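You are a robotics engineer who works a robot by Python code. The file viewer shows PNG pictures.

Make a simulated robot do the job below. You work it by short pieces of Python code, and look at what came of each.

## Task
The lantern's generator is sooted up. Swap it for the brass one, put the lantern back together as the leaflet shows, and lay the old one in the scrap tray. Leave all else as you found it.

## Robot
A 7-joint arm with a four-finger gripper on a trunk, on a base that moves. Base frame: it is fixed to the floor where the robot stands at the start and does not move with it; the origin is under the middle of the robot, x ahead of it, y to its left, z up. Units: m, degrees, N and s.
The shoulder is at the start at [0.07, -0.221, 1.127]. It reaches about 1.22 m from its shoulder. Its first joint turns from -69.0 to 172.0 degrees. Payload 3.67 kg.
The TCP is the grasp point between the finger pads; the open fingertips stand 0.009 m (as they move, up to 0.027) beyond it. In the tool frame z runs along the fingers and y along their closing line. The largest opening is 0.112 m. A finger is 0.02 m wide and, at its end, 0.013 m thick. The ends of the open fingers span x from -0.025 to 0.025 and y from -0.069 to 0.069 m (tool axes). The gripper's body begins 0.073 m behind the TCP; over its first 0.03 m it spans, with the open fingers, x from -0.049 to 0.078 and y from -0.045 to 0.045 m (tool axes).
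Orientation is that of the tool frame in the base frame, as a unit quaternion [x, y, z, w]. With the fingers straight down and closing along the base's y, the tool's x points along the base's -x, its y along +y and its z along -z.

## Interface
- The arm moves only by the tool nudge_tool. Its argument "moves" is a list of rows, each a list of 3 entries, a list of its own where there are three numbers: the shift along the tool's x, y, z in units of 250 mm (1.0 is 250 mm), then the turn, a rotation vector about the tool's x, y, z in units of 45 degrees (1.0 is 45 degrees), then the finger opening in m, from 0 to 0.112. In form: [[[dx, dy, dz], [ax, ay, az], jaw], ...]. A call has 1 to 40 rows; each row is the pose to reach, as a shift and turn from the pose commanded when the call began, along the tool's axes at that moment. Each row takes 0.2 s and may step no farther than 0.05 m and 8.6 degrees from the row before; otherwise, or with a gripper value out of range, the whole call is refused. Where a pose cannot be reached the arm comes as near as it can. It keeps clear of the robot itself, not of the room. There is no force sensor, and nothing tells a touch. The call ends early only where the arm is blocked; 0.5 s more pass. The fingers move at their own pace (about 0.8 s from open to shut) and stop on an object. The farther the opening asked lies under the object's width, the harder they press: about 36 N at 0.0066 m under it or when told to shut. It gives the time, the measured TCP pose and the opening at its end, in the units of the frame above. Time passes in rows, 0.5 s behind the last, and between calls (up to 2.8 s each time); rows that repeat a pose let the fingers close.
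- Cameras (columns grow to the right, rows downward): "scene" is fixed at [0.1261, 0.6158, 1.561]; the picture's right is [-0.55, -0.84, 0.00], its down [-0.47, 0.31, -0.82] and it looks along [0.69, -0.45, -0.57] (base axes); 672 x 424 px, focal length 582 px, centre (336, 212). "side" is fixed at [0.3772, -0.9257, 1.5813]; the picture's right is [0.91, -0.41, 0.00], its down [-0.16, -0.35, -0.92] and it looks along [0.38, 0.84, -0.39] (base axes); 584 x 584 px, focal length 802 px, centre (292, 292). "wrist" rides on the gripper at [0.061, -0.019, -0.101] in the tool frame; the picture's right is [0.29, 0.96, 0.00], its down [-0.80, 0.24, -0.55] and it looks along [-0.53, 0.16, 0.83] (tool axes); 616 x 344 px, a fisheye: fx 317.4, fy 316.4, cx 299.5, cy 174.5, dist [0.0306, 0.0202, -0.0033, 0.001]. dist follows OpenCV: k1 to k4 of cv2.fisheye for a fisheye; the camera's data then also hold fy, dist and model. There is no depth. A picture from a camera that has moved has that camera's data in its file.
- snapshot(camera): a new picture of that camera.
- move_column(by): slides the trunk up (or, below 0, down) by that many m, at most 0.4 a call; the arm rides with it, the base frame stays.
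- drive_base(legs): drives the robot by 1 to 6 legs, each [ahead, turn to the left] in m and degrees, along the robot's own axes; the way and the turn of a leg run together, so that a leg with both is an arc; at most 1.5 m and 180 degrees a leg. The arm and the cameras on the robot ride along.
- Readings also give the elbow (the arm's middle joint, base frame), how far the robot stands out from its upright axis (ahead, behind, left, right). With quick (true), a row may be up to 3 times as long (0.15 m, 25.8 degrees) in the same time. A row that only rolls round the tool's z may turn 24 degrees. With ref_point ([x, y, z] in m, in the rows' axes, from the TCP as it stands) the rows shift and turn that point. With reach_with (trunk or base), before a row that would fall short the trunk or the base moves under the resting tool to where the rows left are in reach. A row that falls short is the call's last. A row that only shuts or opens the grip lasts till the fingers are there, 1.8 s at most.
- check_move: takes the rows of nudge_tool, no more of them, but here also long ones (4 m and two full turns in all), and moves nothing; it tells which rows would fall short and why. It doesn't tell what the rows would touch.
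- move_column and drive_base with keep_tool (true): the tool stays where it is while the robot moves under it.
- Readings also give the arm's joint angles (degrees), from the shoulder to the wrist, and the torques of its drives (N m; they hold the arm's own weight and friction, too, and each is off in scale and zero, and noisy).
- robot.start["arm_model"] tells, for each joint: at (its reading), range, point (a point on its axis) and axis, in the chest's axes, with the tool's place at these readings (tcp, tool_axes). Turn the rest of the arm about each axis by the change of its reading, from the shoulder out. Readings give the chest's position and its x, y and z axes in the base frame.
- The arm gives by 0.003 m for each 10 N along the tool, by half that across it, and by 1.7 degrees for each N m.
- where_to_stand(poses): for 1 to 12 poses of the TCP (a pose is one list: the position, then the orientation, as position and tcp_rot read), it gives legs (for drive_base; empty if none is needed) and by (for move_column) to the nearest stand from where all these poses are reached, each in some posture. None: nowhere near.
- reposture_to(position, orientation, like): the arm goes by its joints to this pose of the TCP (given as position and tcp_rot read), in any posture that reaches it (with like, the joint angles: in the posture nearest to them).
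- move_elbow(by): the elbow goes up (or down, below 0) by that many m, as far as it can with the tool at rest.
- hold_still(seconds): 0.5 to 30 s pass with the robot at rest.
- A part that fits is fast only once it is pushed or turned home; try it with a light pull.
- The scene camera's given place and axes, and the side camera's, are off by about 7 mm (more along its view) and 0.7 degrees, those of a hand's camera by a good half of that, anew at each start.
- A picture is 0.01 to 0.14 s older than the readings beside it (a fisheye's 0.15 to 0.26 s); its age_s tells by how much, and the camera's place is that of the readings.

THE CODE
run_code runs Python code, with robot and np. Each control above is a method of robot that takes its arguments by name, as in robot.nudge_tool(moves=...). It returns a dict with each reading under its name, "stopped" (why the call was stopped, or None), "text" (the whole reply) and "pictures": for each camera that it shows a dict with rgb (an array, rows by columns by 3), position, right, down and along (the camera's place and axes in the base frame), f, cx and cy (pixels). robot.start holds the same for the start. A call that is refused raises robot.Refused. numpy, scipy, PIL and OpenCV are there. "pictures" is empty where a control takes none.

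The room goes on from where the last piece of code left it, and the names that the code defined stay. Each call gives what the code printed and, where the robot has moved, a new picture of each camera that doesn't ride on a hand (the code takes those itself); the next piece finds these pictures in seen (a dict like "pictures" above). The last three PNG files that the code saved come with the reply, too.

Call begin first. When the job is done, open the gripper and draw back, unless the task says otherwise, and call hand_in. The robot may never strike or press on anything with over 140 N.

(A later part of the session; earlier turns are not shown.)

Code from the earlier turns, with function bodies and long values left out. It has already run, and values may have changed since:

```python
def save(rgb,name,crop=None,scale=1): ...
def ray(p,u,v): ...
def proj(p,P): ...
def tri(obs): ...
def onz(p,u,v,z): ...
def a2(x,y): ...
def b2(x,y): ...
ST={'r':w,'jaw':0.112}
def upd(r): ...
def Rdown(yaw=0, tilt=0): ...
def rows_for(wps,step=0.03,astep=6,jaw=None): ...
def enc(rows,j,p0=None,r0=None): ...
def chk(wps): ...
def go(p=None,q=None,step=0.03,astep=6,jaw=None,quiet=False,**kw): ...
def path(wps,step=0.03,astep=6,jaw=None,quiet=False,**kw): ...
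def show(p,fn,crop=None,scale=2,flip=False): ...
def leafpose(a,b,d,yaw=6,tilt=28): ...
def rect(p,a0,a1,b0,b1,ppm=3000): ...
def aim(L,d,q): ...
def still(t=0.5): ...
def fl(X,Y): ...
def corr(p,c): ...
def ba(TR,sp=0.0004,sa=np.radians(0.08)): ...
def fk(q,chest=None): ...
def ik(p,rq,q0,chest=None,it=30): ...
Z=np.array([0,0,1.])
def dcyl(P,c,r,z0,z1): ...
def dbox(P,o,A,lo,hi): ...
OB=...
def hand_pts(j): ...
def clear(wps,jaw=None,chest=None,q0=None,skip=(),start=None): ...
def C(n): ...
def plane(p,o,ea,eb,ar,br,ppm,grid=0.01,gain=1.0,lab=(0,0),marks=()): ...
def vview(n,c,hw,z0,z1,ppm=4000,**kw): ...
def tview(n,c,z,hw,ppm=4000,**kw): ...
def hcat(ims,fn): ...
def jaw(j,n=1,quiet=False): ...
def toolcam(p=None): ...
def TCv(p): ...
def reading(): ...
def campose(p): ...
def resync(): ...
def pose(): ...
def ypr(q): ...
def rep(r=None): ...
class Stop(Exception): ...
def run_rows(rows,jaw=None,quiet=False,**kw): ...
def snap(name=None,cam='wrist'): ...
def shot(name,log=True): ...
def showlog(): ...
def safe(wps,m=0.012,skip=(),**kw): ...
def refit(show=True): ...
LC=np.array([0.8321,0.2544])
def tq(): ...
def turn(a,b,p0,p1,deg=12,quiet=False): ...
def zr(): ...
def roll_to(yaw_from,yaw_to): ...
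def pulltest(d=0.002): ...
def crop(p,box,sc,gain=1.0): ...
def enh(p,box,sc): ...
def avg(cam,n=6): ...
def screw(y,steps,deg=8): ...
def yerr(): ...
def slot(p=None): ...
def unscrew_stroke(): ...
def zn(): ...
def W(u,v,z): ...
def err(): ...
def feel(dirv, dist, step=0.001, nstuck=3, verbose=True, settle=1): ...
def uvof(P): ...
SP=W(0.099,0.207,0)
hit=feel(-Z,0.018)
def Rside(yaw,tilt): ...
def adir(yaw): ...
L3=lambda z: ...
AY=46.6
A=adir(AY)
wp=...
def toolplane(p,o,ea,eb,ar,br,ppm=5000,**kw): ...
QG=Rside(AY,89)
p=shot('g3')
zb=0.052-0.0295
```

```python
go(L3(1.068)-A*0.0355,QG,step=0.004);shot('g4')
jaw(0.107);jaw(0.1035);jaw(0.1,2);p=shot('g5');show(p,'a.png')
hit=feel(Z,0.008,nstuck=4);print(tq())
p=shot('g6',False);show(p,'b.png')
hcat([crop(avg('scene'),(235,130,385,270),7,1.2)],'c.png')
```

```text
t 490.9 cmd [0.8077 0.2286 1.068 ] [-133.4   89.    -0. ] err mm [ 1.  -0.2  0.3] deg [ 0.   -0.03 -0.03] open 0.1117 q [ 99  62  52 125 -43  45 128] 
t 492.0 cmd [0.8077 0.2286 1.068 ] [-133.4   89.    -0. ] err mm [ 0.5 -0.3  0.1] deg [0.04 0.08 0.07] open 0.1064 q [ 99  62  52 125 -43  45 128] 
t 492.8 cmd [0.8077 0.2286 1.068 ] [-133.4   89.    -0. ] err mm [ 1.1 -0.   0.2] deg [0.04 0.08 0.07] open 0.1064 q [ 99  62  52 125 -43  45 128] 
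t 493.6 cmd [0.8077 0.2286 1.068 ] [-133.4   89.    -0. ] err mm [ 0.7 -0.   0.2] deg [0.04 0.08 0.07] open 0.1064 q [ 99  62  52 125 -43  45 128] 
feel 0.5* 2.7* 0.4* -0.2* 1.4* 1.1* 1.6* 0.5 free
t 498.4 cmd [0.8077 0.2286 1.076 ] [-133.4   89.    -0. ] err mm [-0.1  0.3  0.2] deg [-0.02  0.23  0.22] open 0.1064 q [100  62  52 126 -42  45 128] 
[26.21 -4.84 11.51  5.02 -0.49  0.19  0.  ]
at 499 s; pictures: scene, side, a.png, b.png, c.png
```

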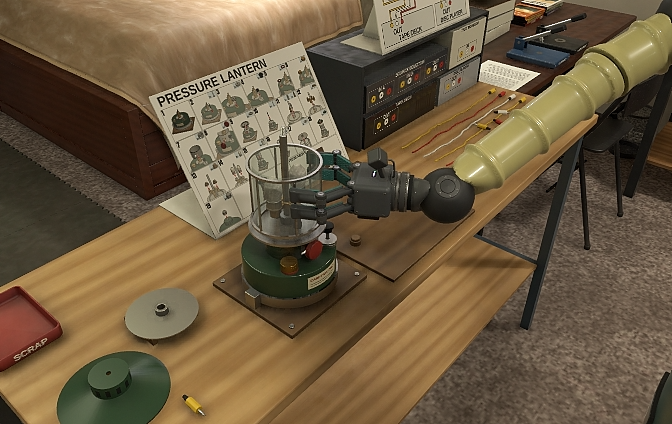

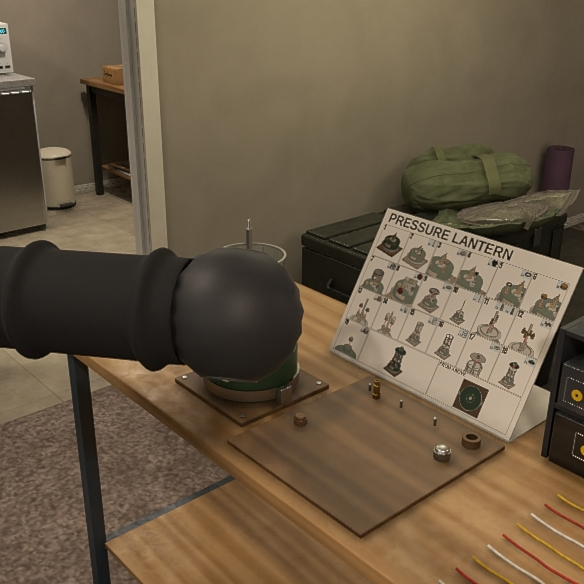

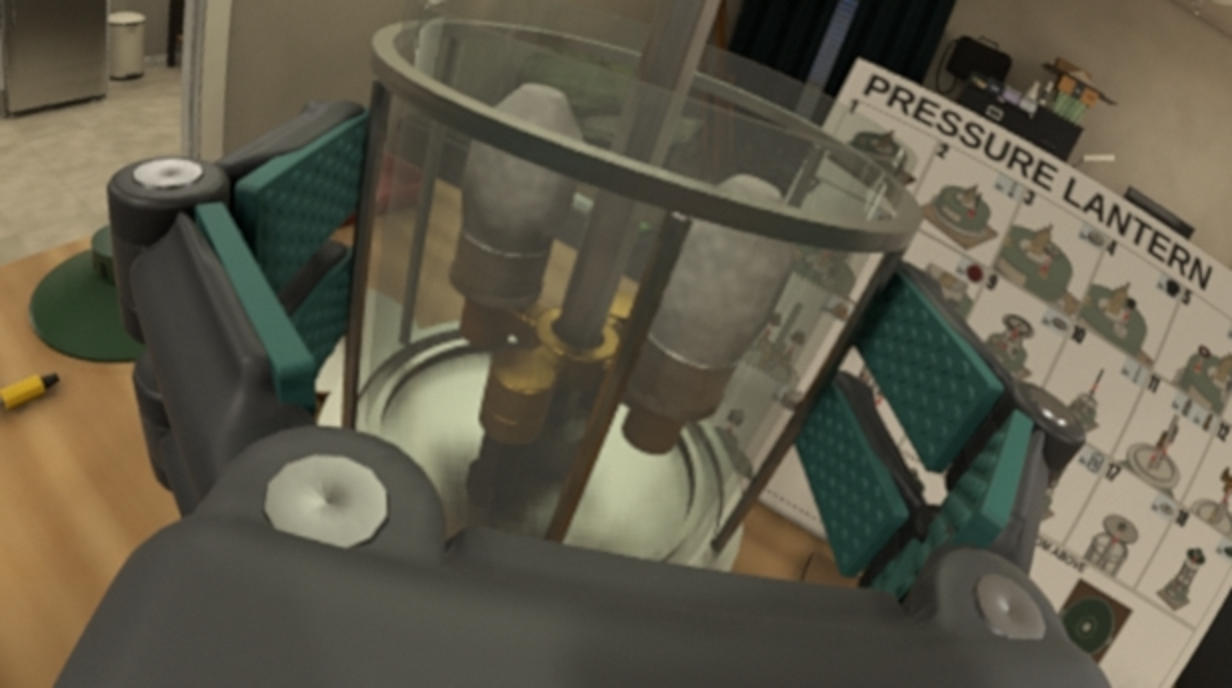

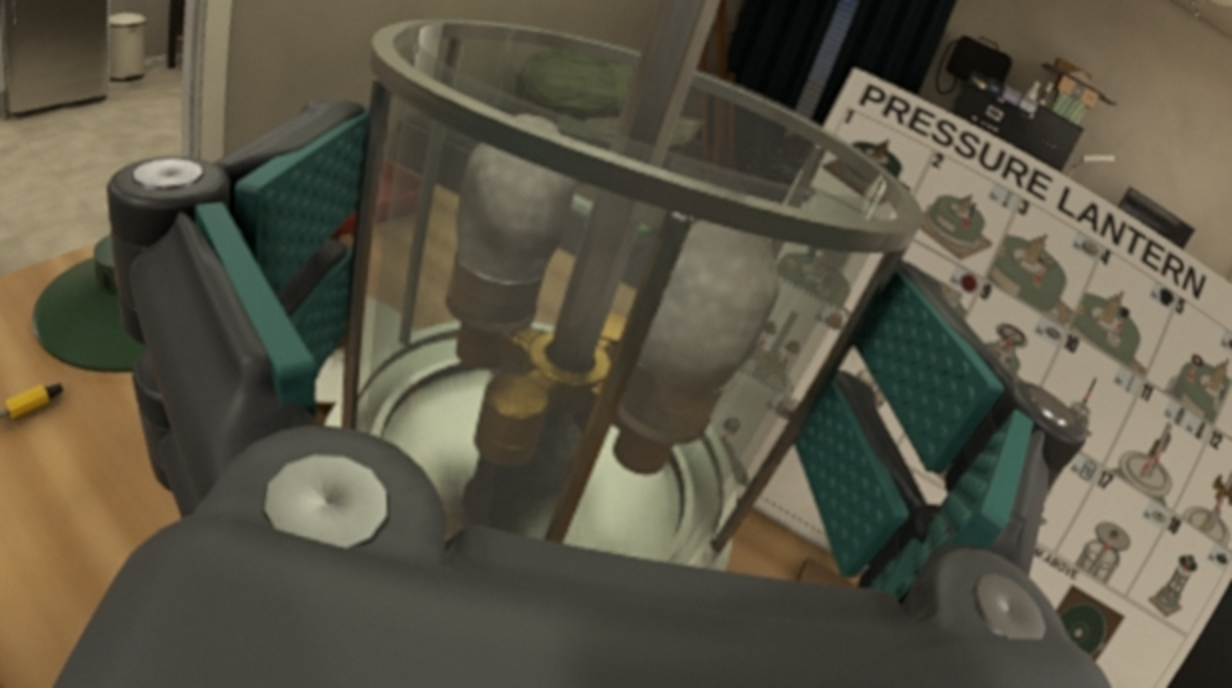

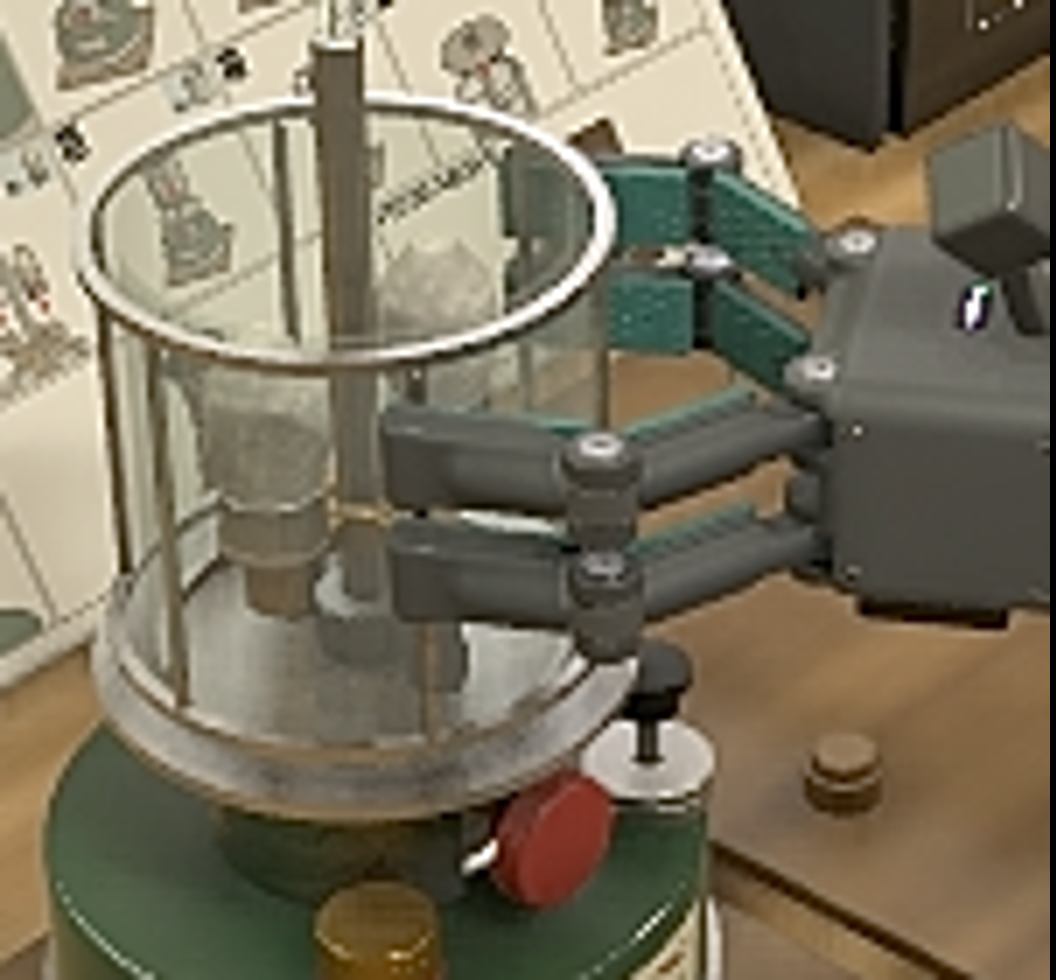

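```python
GG=L3(0)-A*0.0355
go(GG+Z*1.10,QG,step=0.005);go(GG+Z*1.13,QG,step=0.006);p=shot('g7');show(p,'a.png')
hcat([crop(avg('scene'),(235,100,385,270),6,1.2)],'c.png')
```

```text
t 500.2 cmd [0.8077 0.2286 1.1   ] [-133.4   89.    -0. ] err mm [-0.8 -0.9  0.3] deg [0.01 0.15 0.04] open 0.1064 q [102  63  52 127 -39  43 126] 
t 501.6 cmd [0.8077 0.2286 1.13  ] [-133.4   89.    -0. ] err mm [ 0.1 -0.8  0. ] deg [ 0.01  0.15 -0.11] open 0.1064 q [106  64  52 128 -35  42 124]
at 502 s; pictures: scene, side, a.png, c.png
```

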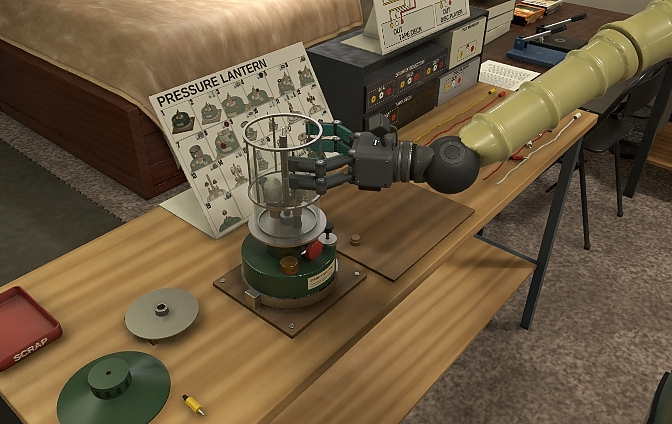

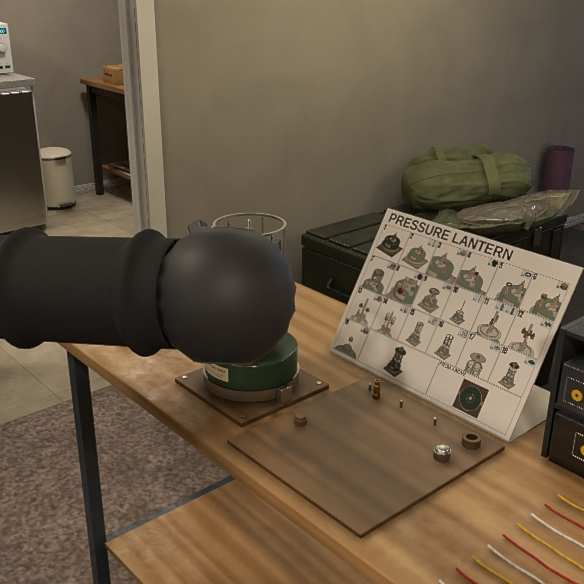

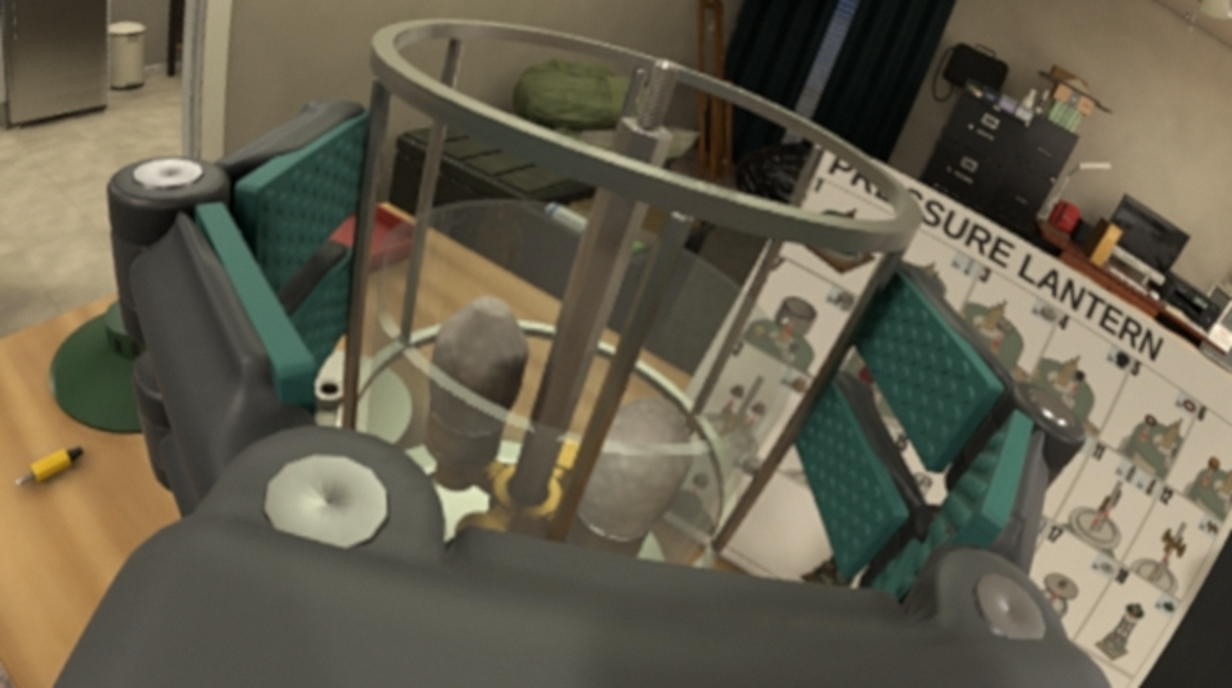

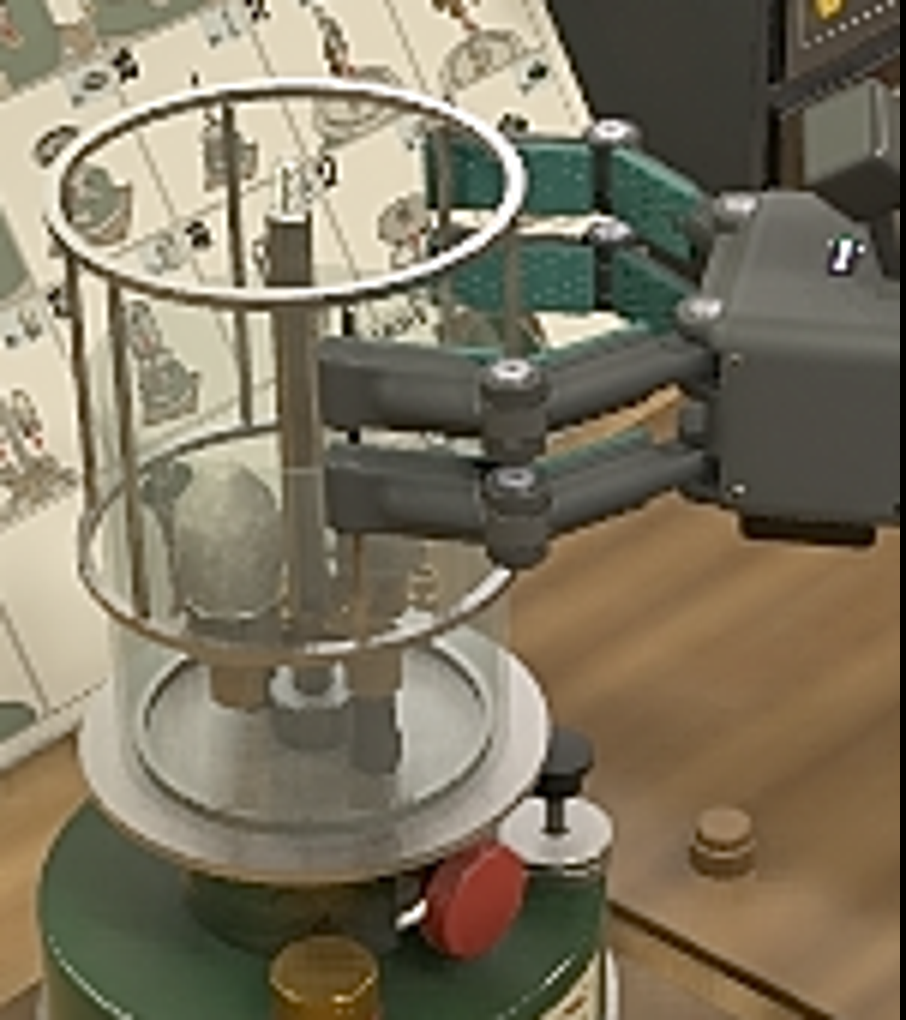

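```python
go(GG+Z*1.16,QG,step=0.006);go(GG+Z*1.195,QG,step=0.006);p=shot('g8');show(p,'a.png');S_g8=avg('scene')
go(GG+Z*1.28,QG,step=0.012)
GP=W(-0.065,0.185,0);GPT=GP-A*0.0355
wp=[(GPT+Z*1.28,QG),(GPT+Z*1.0,QG)]
clear(wp+[(GPT+Z*0.93,QG)]);chk(wp+[(GPT+Z*0.93,QG)])
hcat([crop(avg('scene'),(215,0,400,260),4,1.2)],'c.png')
```

```text
t 503.6 cmd [0.8077 0.2286 1.16  ] [-133.4   89.    -0. ] err mm [-0.3 -1.9  0.9] deg [0.01 0.15 0.04] open 0.1064 q [109  65  52 129 -31  40 122] 
t 505.2 cmd [0.8077 0.2286 1.195 ] [-133.4   89.    -0. ] err mm [-1.1 -0.5  1. ] deg [0.01 0.15 0.04] open 0.1064 q [114  65  52 130 -26  39 119] 
t 507.8 cmd [0.8077 0.2286 1.28  ] [-133.4   89.    -0. ] err mm [0.1 0.1 0.9] deg [0.01 0.15 0.04] open 0.1064 q [126  65  50 131 -13  35 114] 
clear {'hand:fount': 0.04, 'hand:table': 0.016} ikerr 0.0 q [ 87.  34.  46. 121. -40.  75. 127.] elbow [ 0.69 -0.12  1.23]
every row is in reach
at 508 s; pictures: scene, side, a.png, c.png
```

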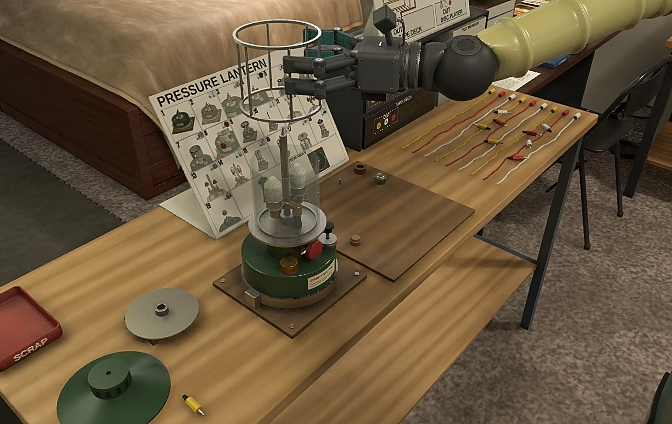

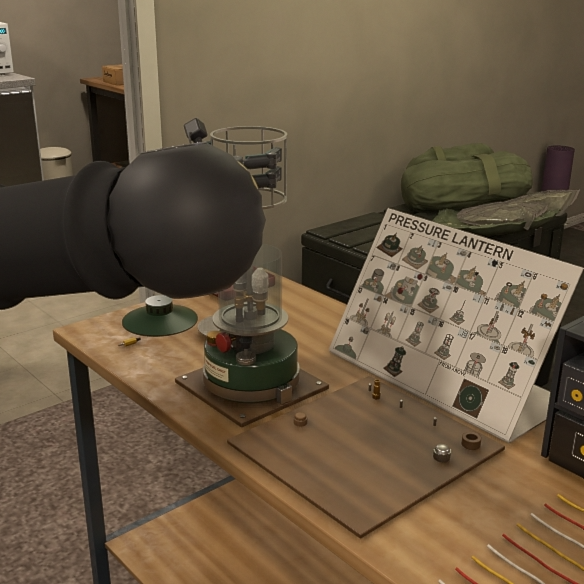

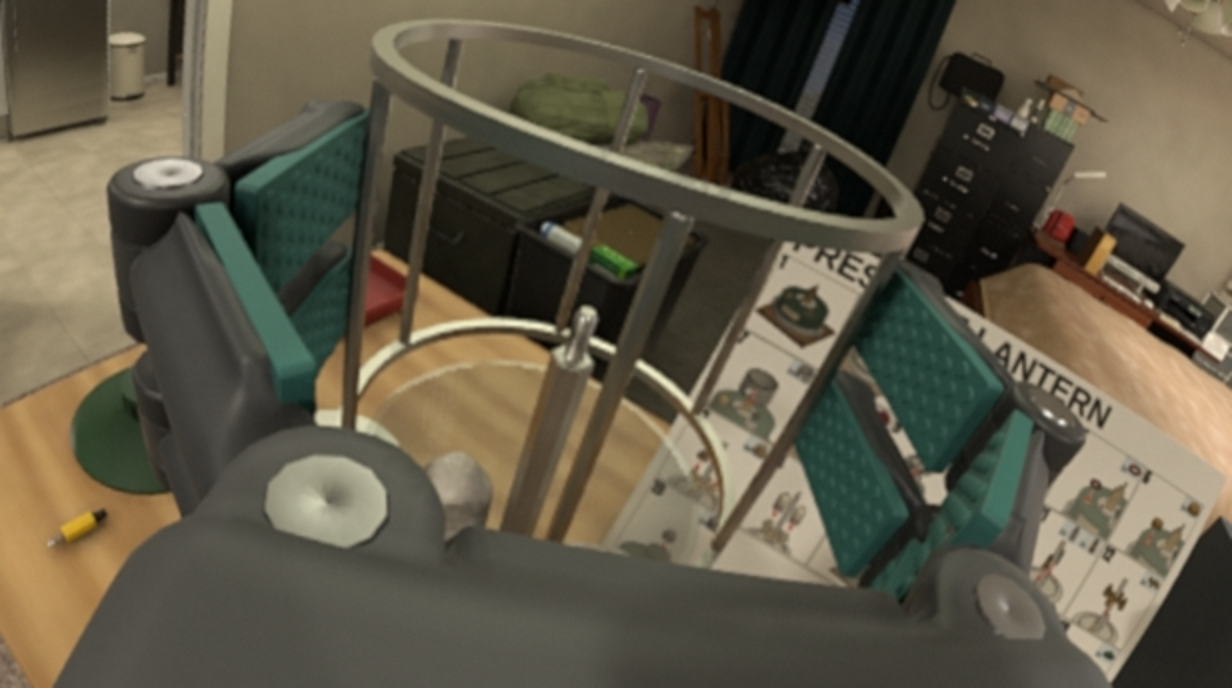

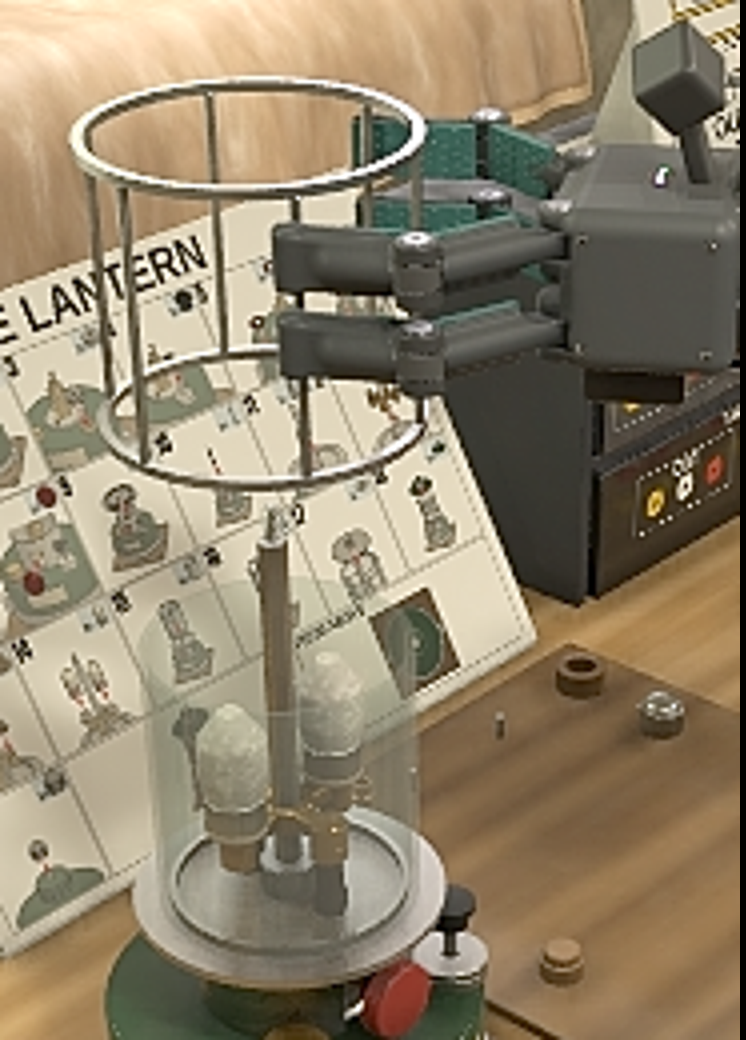

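```python
path(wp,step=0.025);print(ST['r']['elbow'])
go(GPT+Z*0.955,QG,step=0.012);go(GPT+Z*0.943,QG,step=0.006);hit=feel(-Z,0.018)
p=shot('g9',False);show(p,'a.png')
```

```text
t 512.3 cmd [0.6923 0.3872 1.    ] [-133.4   89.    -0. ] err mm [-0.8 -2.4 -2.8] deg [0.01 0.15 0.04] open 0.1064 q [ 93  36  48 126 -35  73 125] 
[0.6892, -0.1396, 1.2777]
t 513.6 cmd [0.6923 0.3872 0.955 ] [-133.4   89.    -0. ] err mm [ 0.8  0.4 -0.8] deg [0.05 0.08 0.22] open 0.1064 q [ 89  34  47 123 -38  74 126] 
t 514.4 cmd [0.6923 0.3872 0.943 ] [-133.4   89.    -0. ] err mm [-0.6 -0.5 -0.2] deg [0.15 0.04 0.12] open 0.1064 q [ 88  34  47 122 -39  74 127] 
feel 1.2* -0.4* -0.1 3.1* 1.0* 0.9* 1.1* 0.2 1.2* -0.1* 1.4* 2.8* 0.0 0.0 0.0 STUCK
t 522.7 cmd [0.6923 0.3872 0.928 ] [-133.4   89.    -0. ] err mm [-0.5 -0.1  2.5] deg [ 0.11 -0.07  0.07] open 0.1064 q [ 87  34  46 121 -40  74 127]
at 523 s; pictures: scene, side, a.png
```

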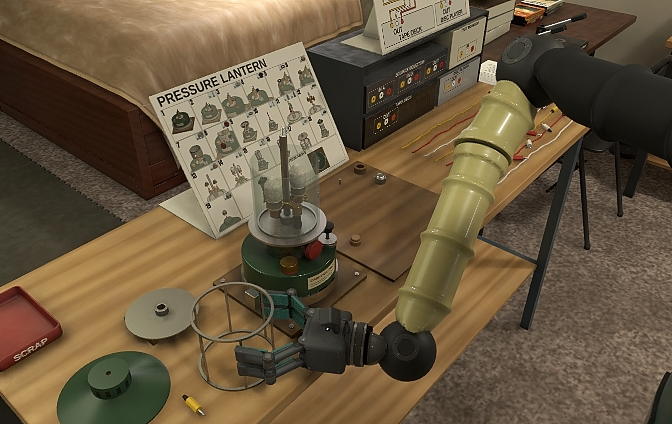

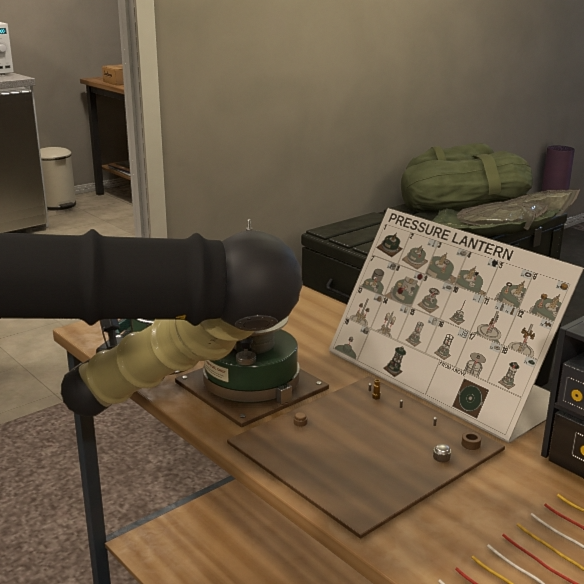

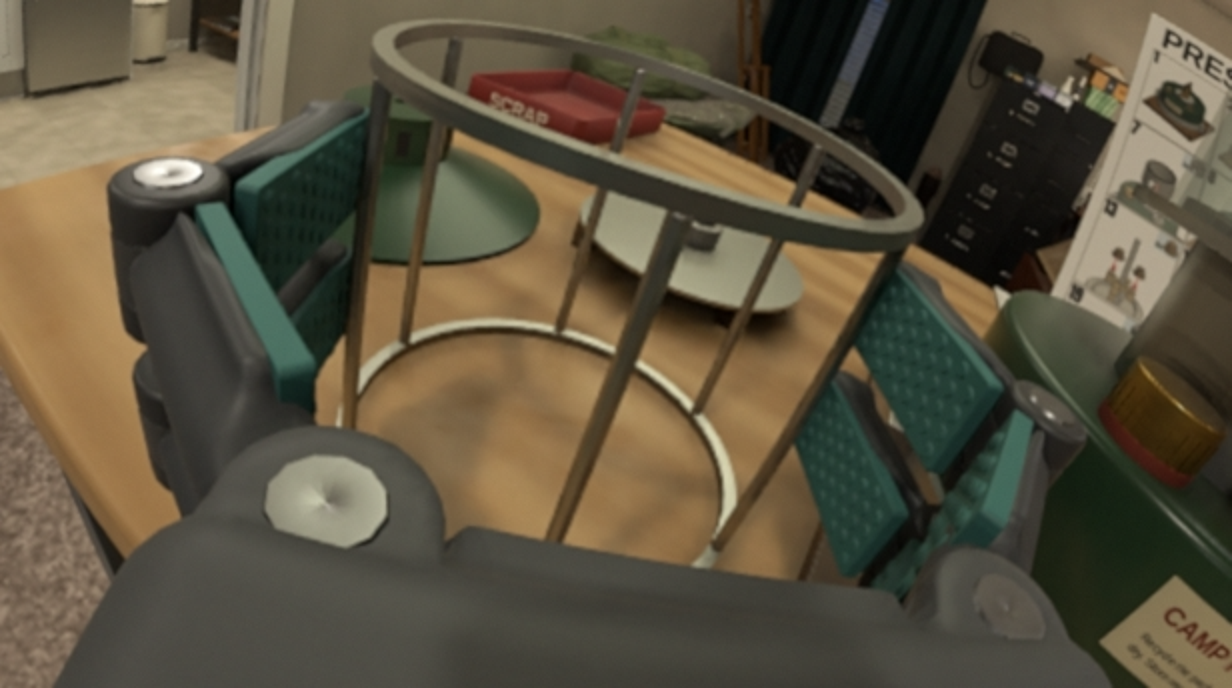

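```python
go(GPT+Z*0.9305,QG,quiet=True);jaw(0.112,2)
GUG=(GPT+Z*0.931,QG)
go(GPT-A*0.02+Z*0.931,QG,step=0.005,quiet=True);p=shot('g10',False)
go(GPT-A*0.06+Z*0.935,QG,step=0.01);p=shot('g11');show(p,'a.png')
OB['guardT']=lambda P:dcyl(P,GP,0.062,0.86,0.972)
OB['globe']=lambda P:dcyl(P,LC,0.056,0.9,1.116)
wp=[(GPT-A*0.07+Z*1.05,QG),(GPT-A*0.07+Z*1.17,Rside(AY,45)),(W(-0.08,0.03,1.22),Rside(AY,0)),(W(-0.0535,0,1.22),Rdown(-73.4))]
safe(wp,m=0.004);jaw(0.03)
p=shot('gl0');show(p,'b.png',flip=True)
hcat([tview('gl0',LC,1.115,0.07,6000,gain=1.3)],'c.png')
```

```text
t 524.4 cmd [0.6923 0.3872 0.9305] [-133.4   89.    -0. ] err mm [-0.5 -0.2 -0.1] deg [ 0.04  0.08 -0.14] open 0.112 q [ 87  34  46 121 -40  74 127] 
t 527.7 cmd [0.6511 0.3436 0.935 ] [-133.4   89.    -0. ] err mm [-0.   0.2  0.5] deg [-0.06  0.12  0.12] open 0.112 q [ 87  37  43 128 -43  78 125] 
clear {'hand:top': 0.032, 'hand:guardT': 0.044} ikerr 0.0001 q [135.  36.  48. 104. 122.  73. -38.] elbow [ 0.58 -0.18  1.56]
t 534.7 cmd [0.7808 0.239  1.22  ] [-73.4   0.    0. ] err mm [0.3 0.6 0.2] deg [0.   0.   0.23] open 0.112 q [134  37  50 104 121  74 -37] 
t 535.8 cmd [0.7808 0.239  1.22  ] [-73.4   0.    0. ] err mm [-0.   0.4  0.1] deg [0.   0.   0.23] open 0.0302 q [134  38  50 104 121  74 -37]
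at 536 s; pictures: scene, side, a.png, b.png, c.png
```

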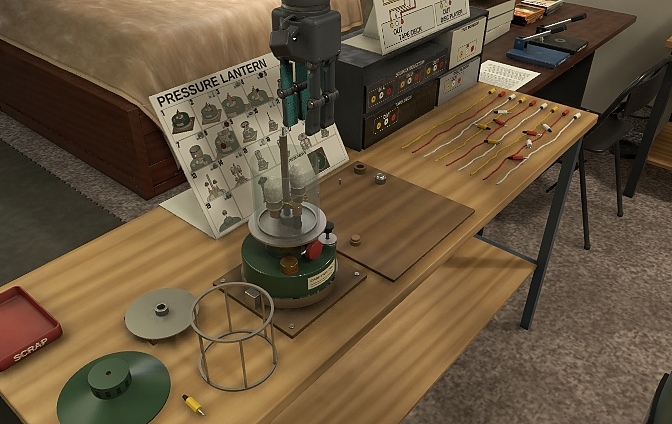

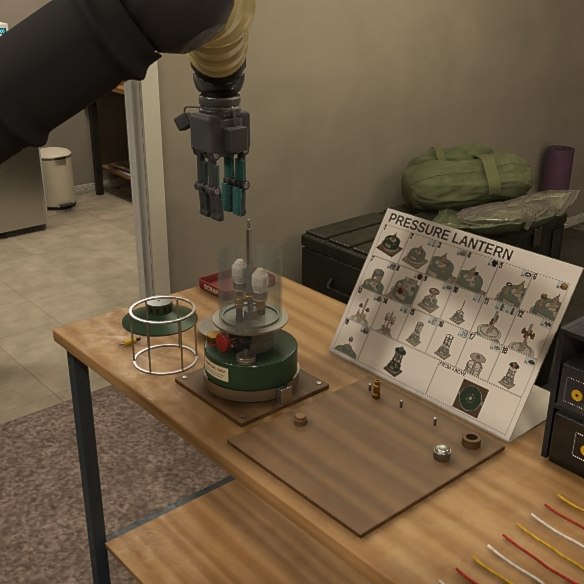

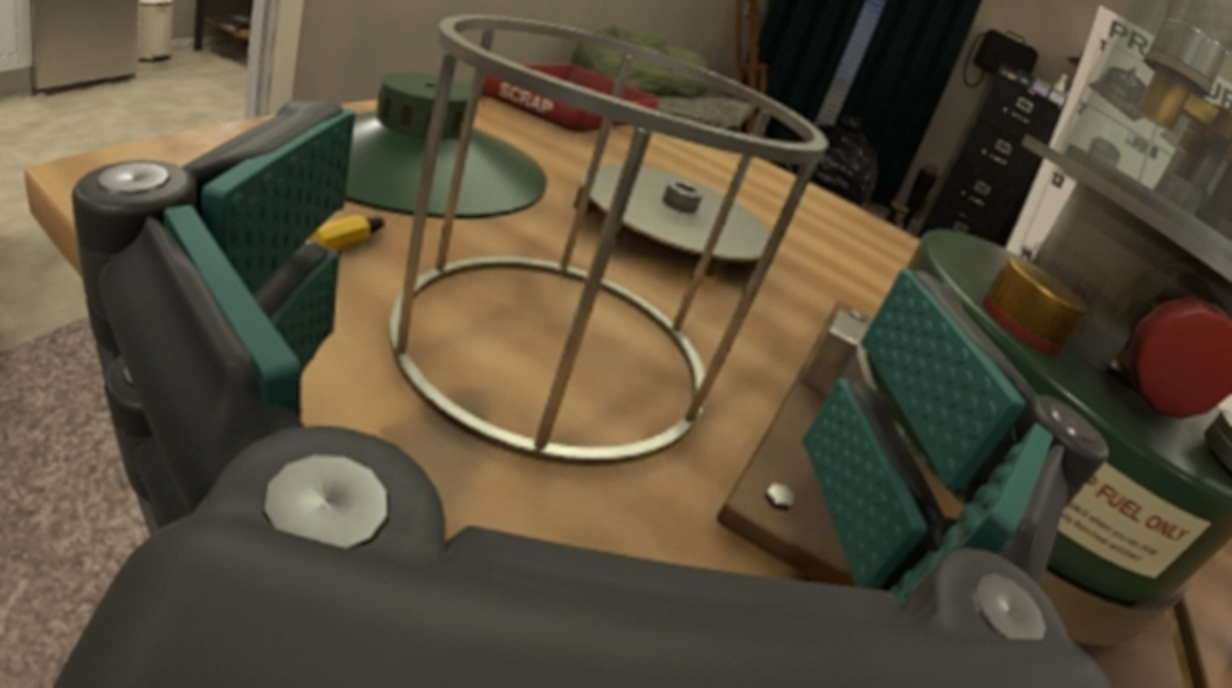

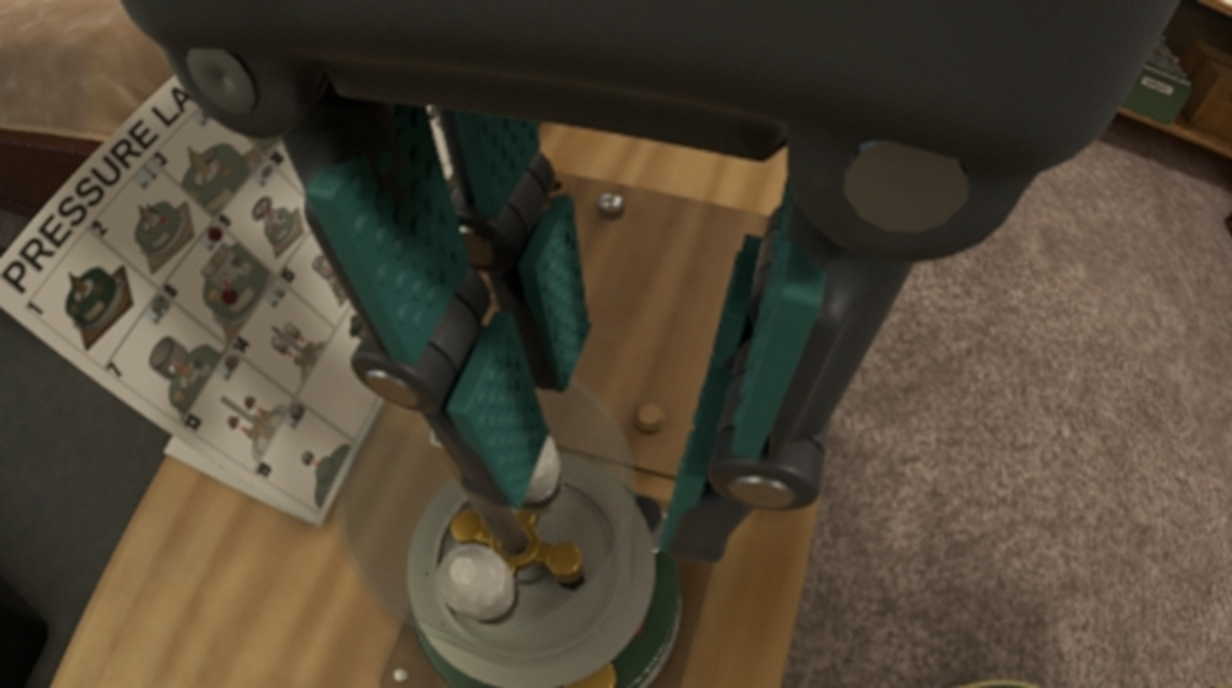

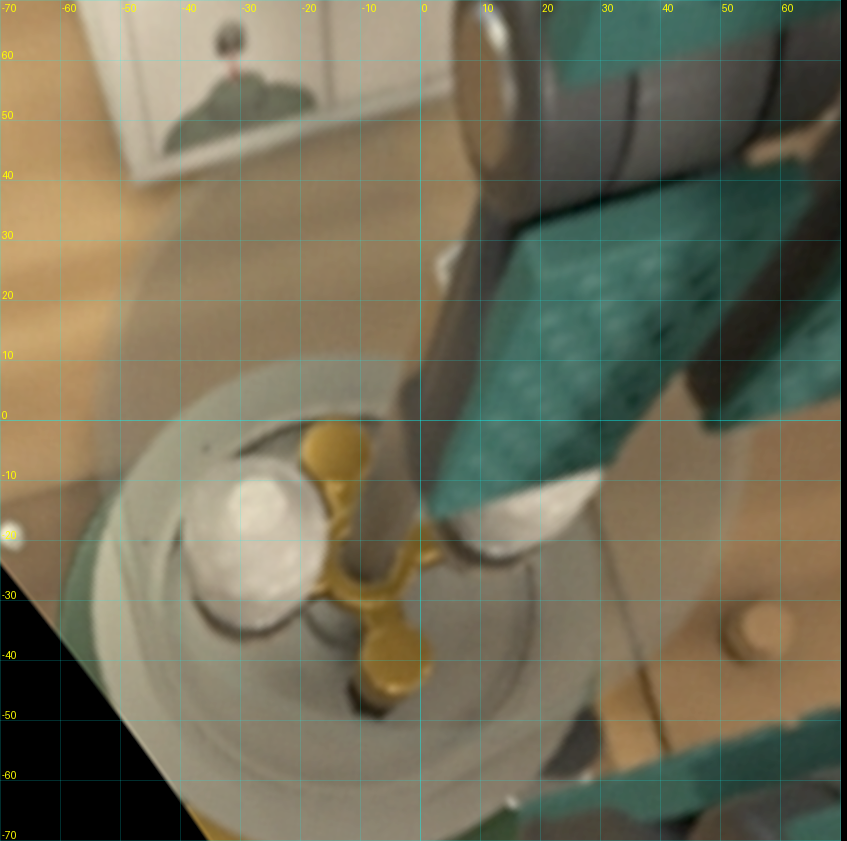

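```python
QB=Rdown(-73.4);BG=W(-0.0503,0,0)
jaw(0.024,quiet=True)
go(BG+Z*1.16,QB,step=0.012);go(BG+Z*1.135,QB,step=0.006);p=shot('gl1');show(p,'a.png',flip=True)
hit=feel(-Z,0.0151,step=0.0025,nstuck=1)
p=shot('gl2');show(p,'b.png',flip=True)
hcat([crop(avg('scene'),(235,60,345,260),5,1.2),crop(avg('side'),(185,150,315,350),5,1.2)],'c.png')
```

```text
t 538.6 cmd [0.7839 0.24   1.16  ] [-73.4   0.    0. ] err mm [-0.1 -0.4  1.7] deg [0.   0.   0.23] open 0.0237 q [130  37  48 105 118  69 -36] 
t 539.9 cmd [0.7839 0.24   1.135 ] [-73.4   0.    0. ] err mm [ 0.3 -1.6 -0.8] deg [0.   0.   0.23] open 0.0237 q [129  37  47 106 116  67 -35] 
feel 2.4* 2.1* 1.9* 1.8 3.3* 2.4* free
t 543.7 cmd [0.7839 0.24   1.12  ] [-73.4   0.    0. ] err mm [ 0.2 -1.   0.4] deg [0.   0.   0.23] open 0.0237 q [128  37  46 106 116  66 -35]
at 544 s; pictures: scene, side, a.png, b.png, c.png
```

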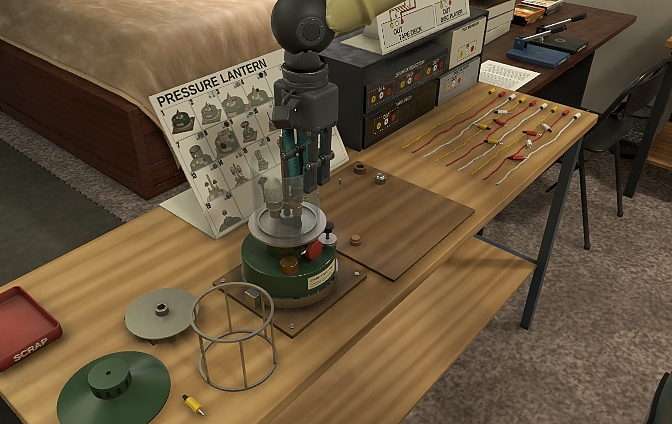

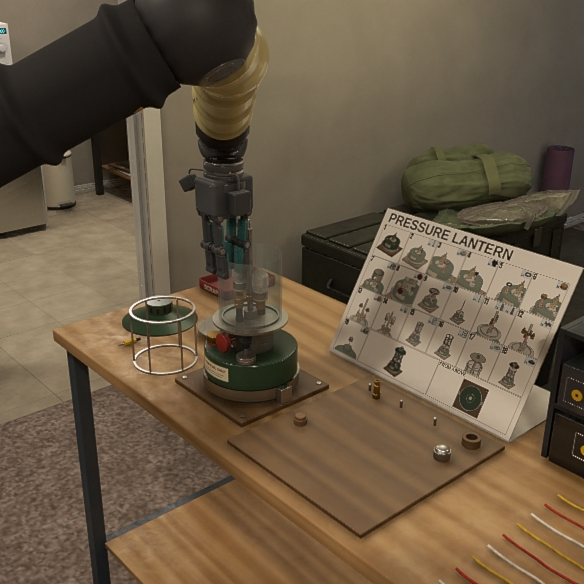

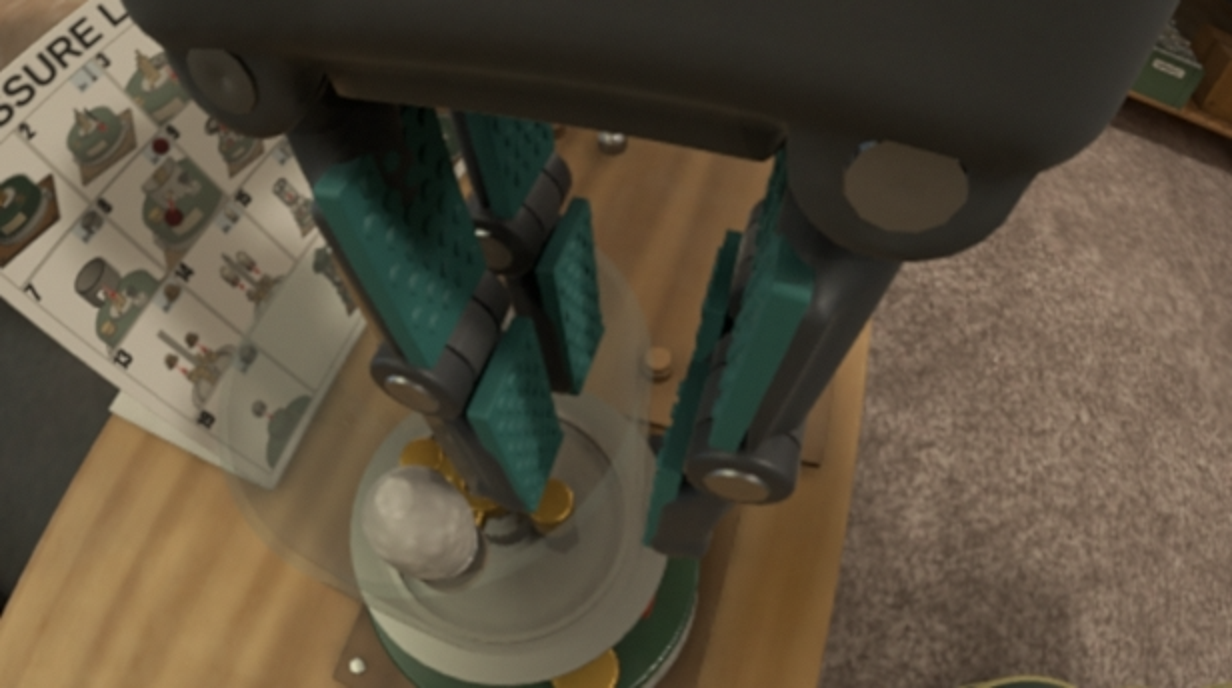

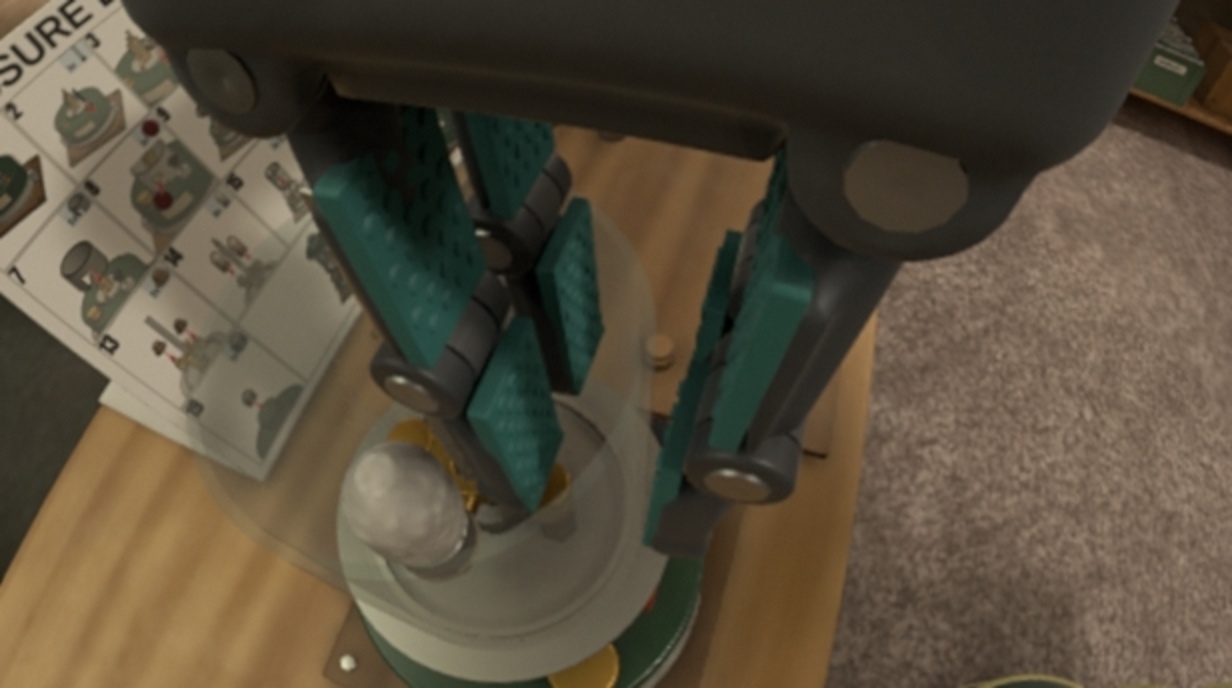

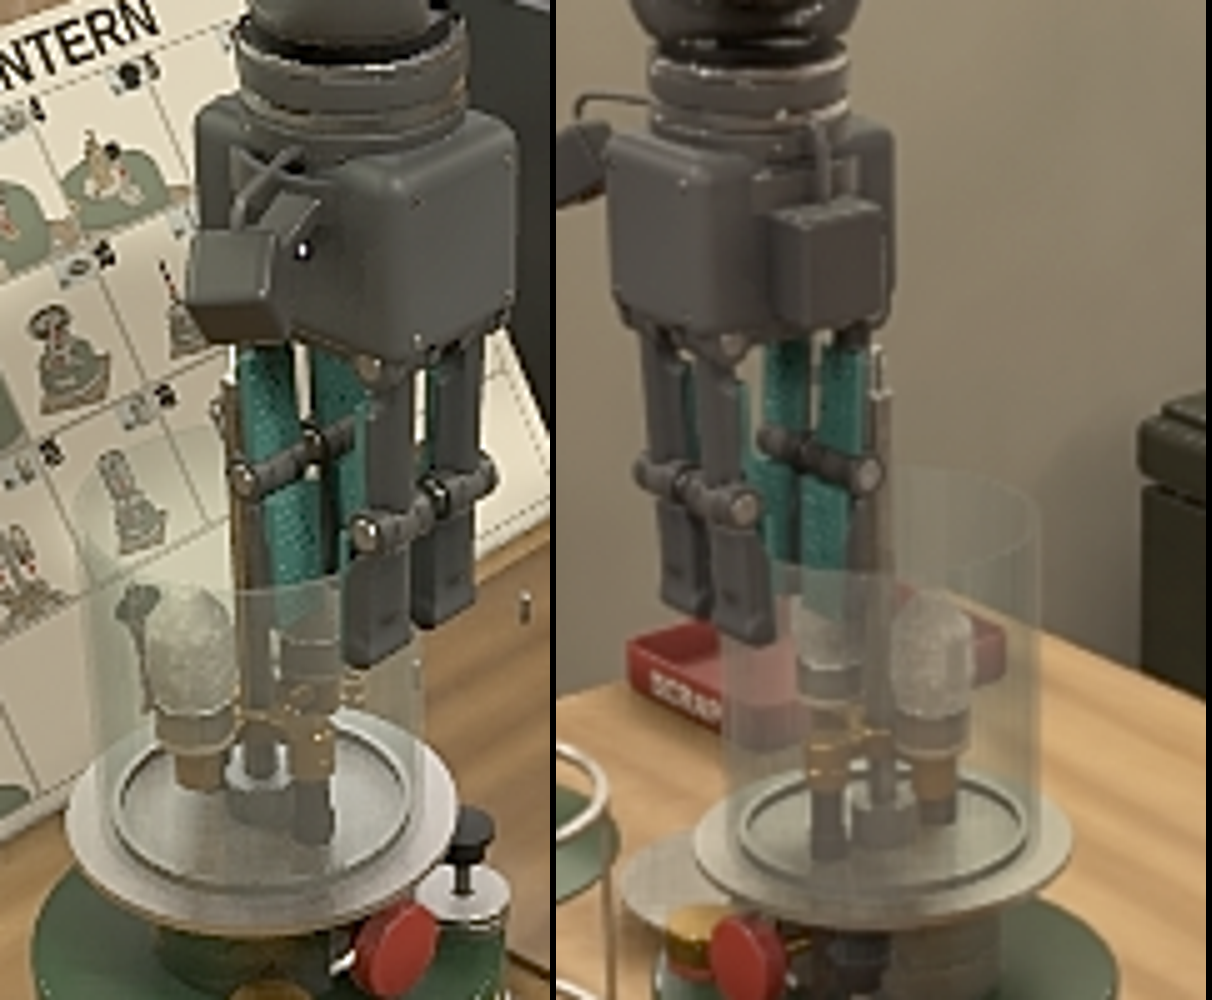

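```python
S_gl2=avg('scene');D_gl2=avg('side')
jaw(0.016);jaw(0.0115);jaw(0.008);jaw(0.004,2)
p=shot('gl3',False)
hit=feel(Z,0.012,step=0.0015,nstuck=3);print(tq())
p=shot('gl4',False);show(p,'b.png',flip=True)
hcat([crop(avg('scene'),(235,120,345,260),7,1.2),crop(avg('side'),(195,210,305,350),7,1.2)],'c.png')
```

```text
t 544.8 cmd [0.7839 0.24   1.12  ] [-73.4   0.    0. ] err mm [-0.3 -0.7  0.4] deg [0.16 0.02 0.23] open 0.0157 q [128  37  46 106 116  66 -35] 
t 545.5 cmd [0.7839 0.24   1.12  ] [-73.4   0.    0. ] err mm [-0.2 -1.2  0.3] deg [0.16 0.02 0.23] open 0.0115 q [128  37  46 106 116  66 -35] 
t 546.4 cmd [0.7839 0.24   1.12  ] [-73.4   0.    0. ] err mm [-0.4 -1.4 -0.2] deg [0.07 0.09 0.23] open 0.0084 q [128  37  46 106 116  66 -35] 
t 547.2 cmd [0.7839 0.24   1.12  ] [-73.4   0.    0. ] err mm [-0.7 -1.4 -0.2] deg [0.07 0.09 0.23] open 0.0084 q [128  37  46 106 116  66 -35] 
feel 0.1* 0.8* 2.6* 1.2* 3.4* 1.5* 0.3* 1.7 free
t 552.6 cmd [0.7839 0.24   1.132 ] [-73.4   0.    0. ] err mm [ 0.9  1.1 -0.6] deg [0.05 0.25 0.23] open 0.0083 q [128  37  47 106 116  67 -35] 
[ 33.89 -11.51  11.57 -10.     0.37  -0.77  -0.04]
at 553 s; pictures: scene, side, b.png, c.png
```

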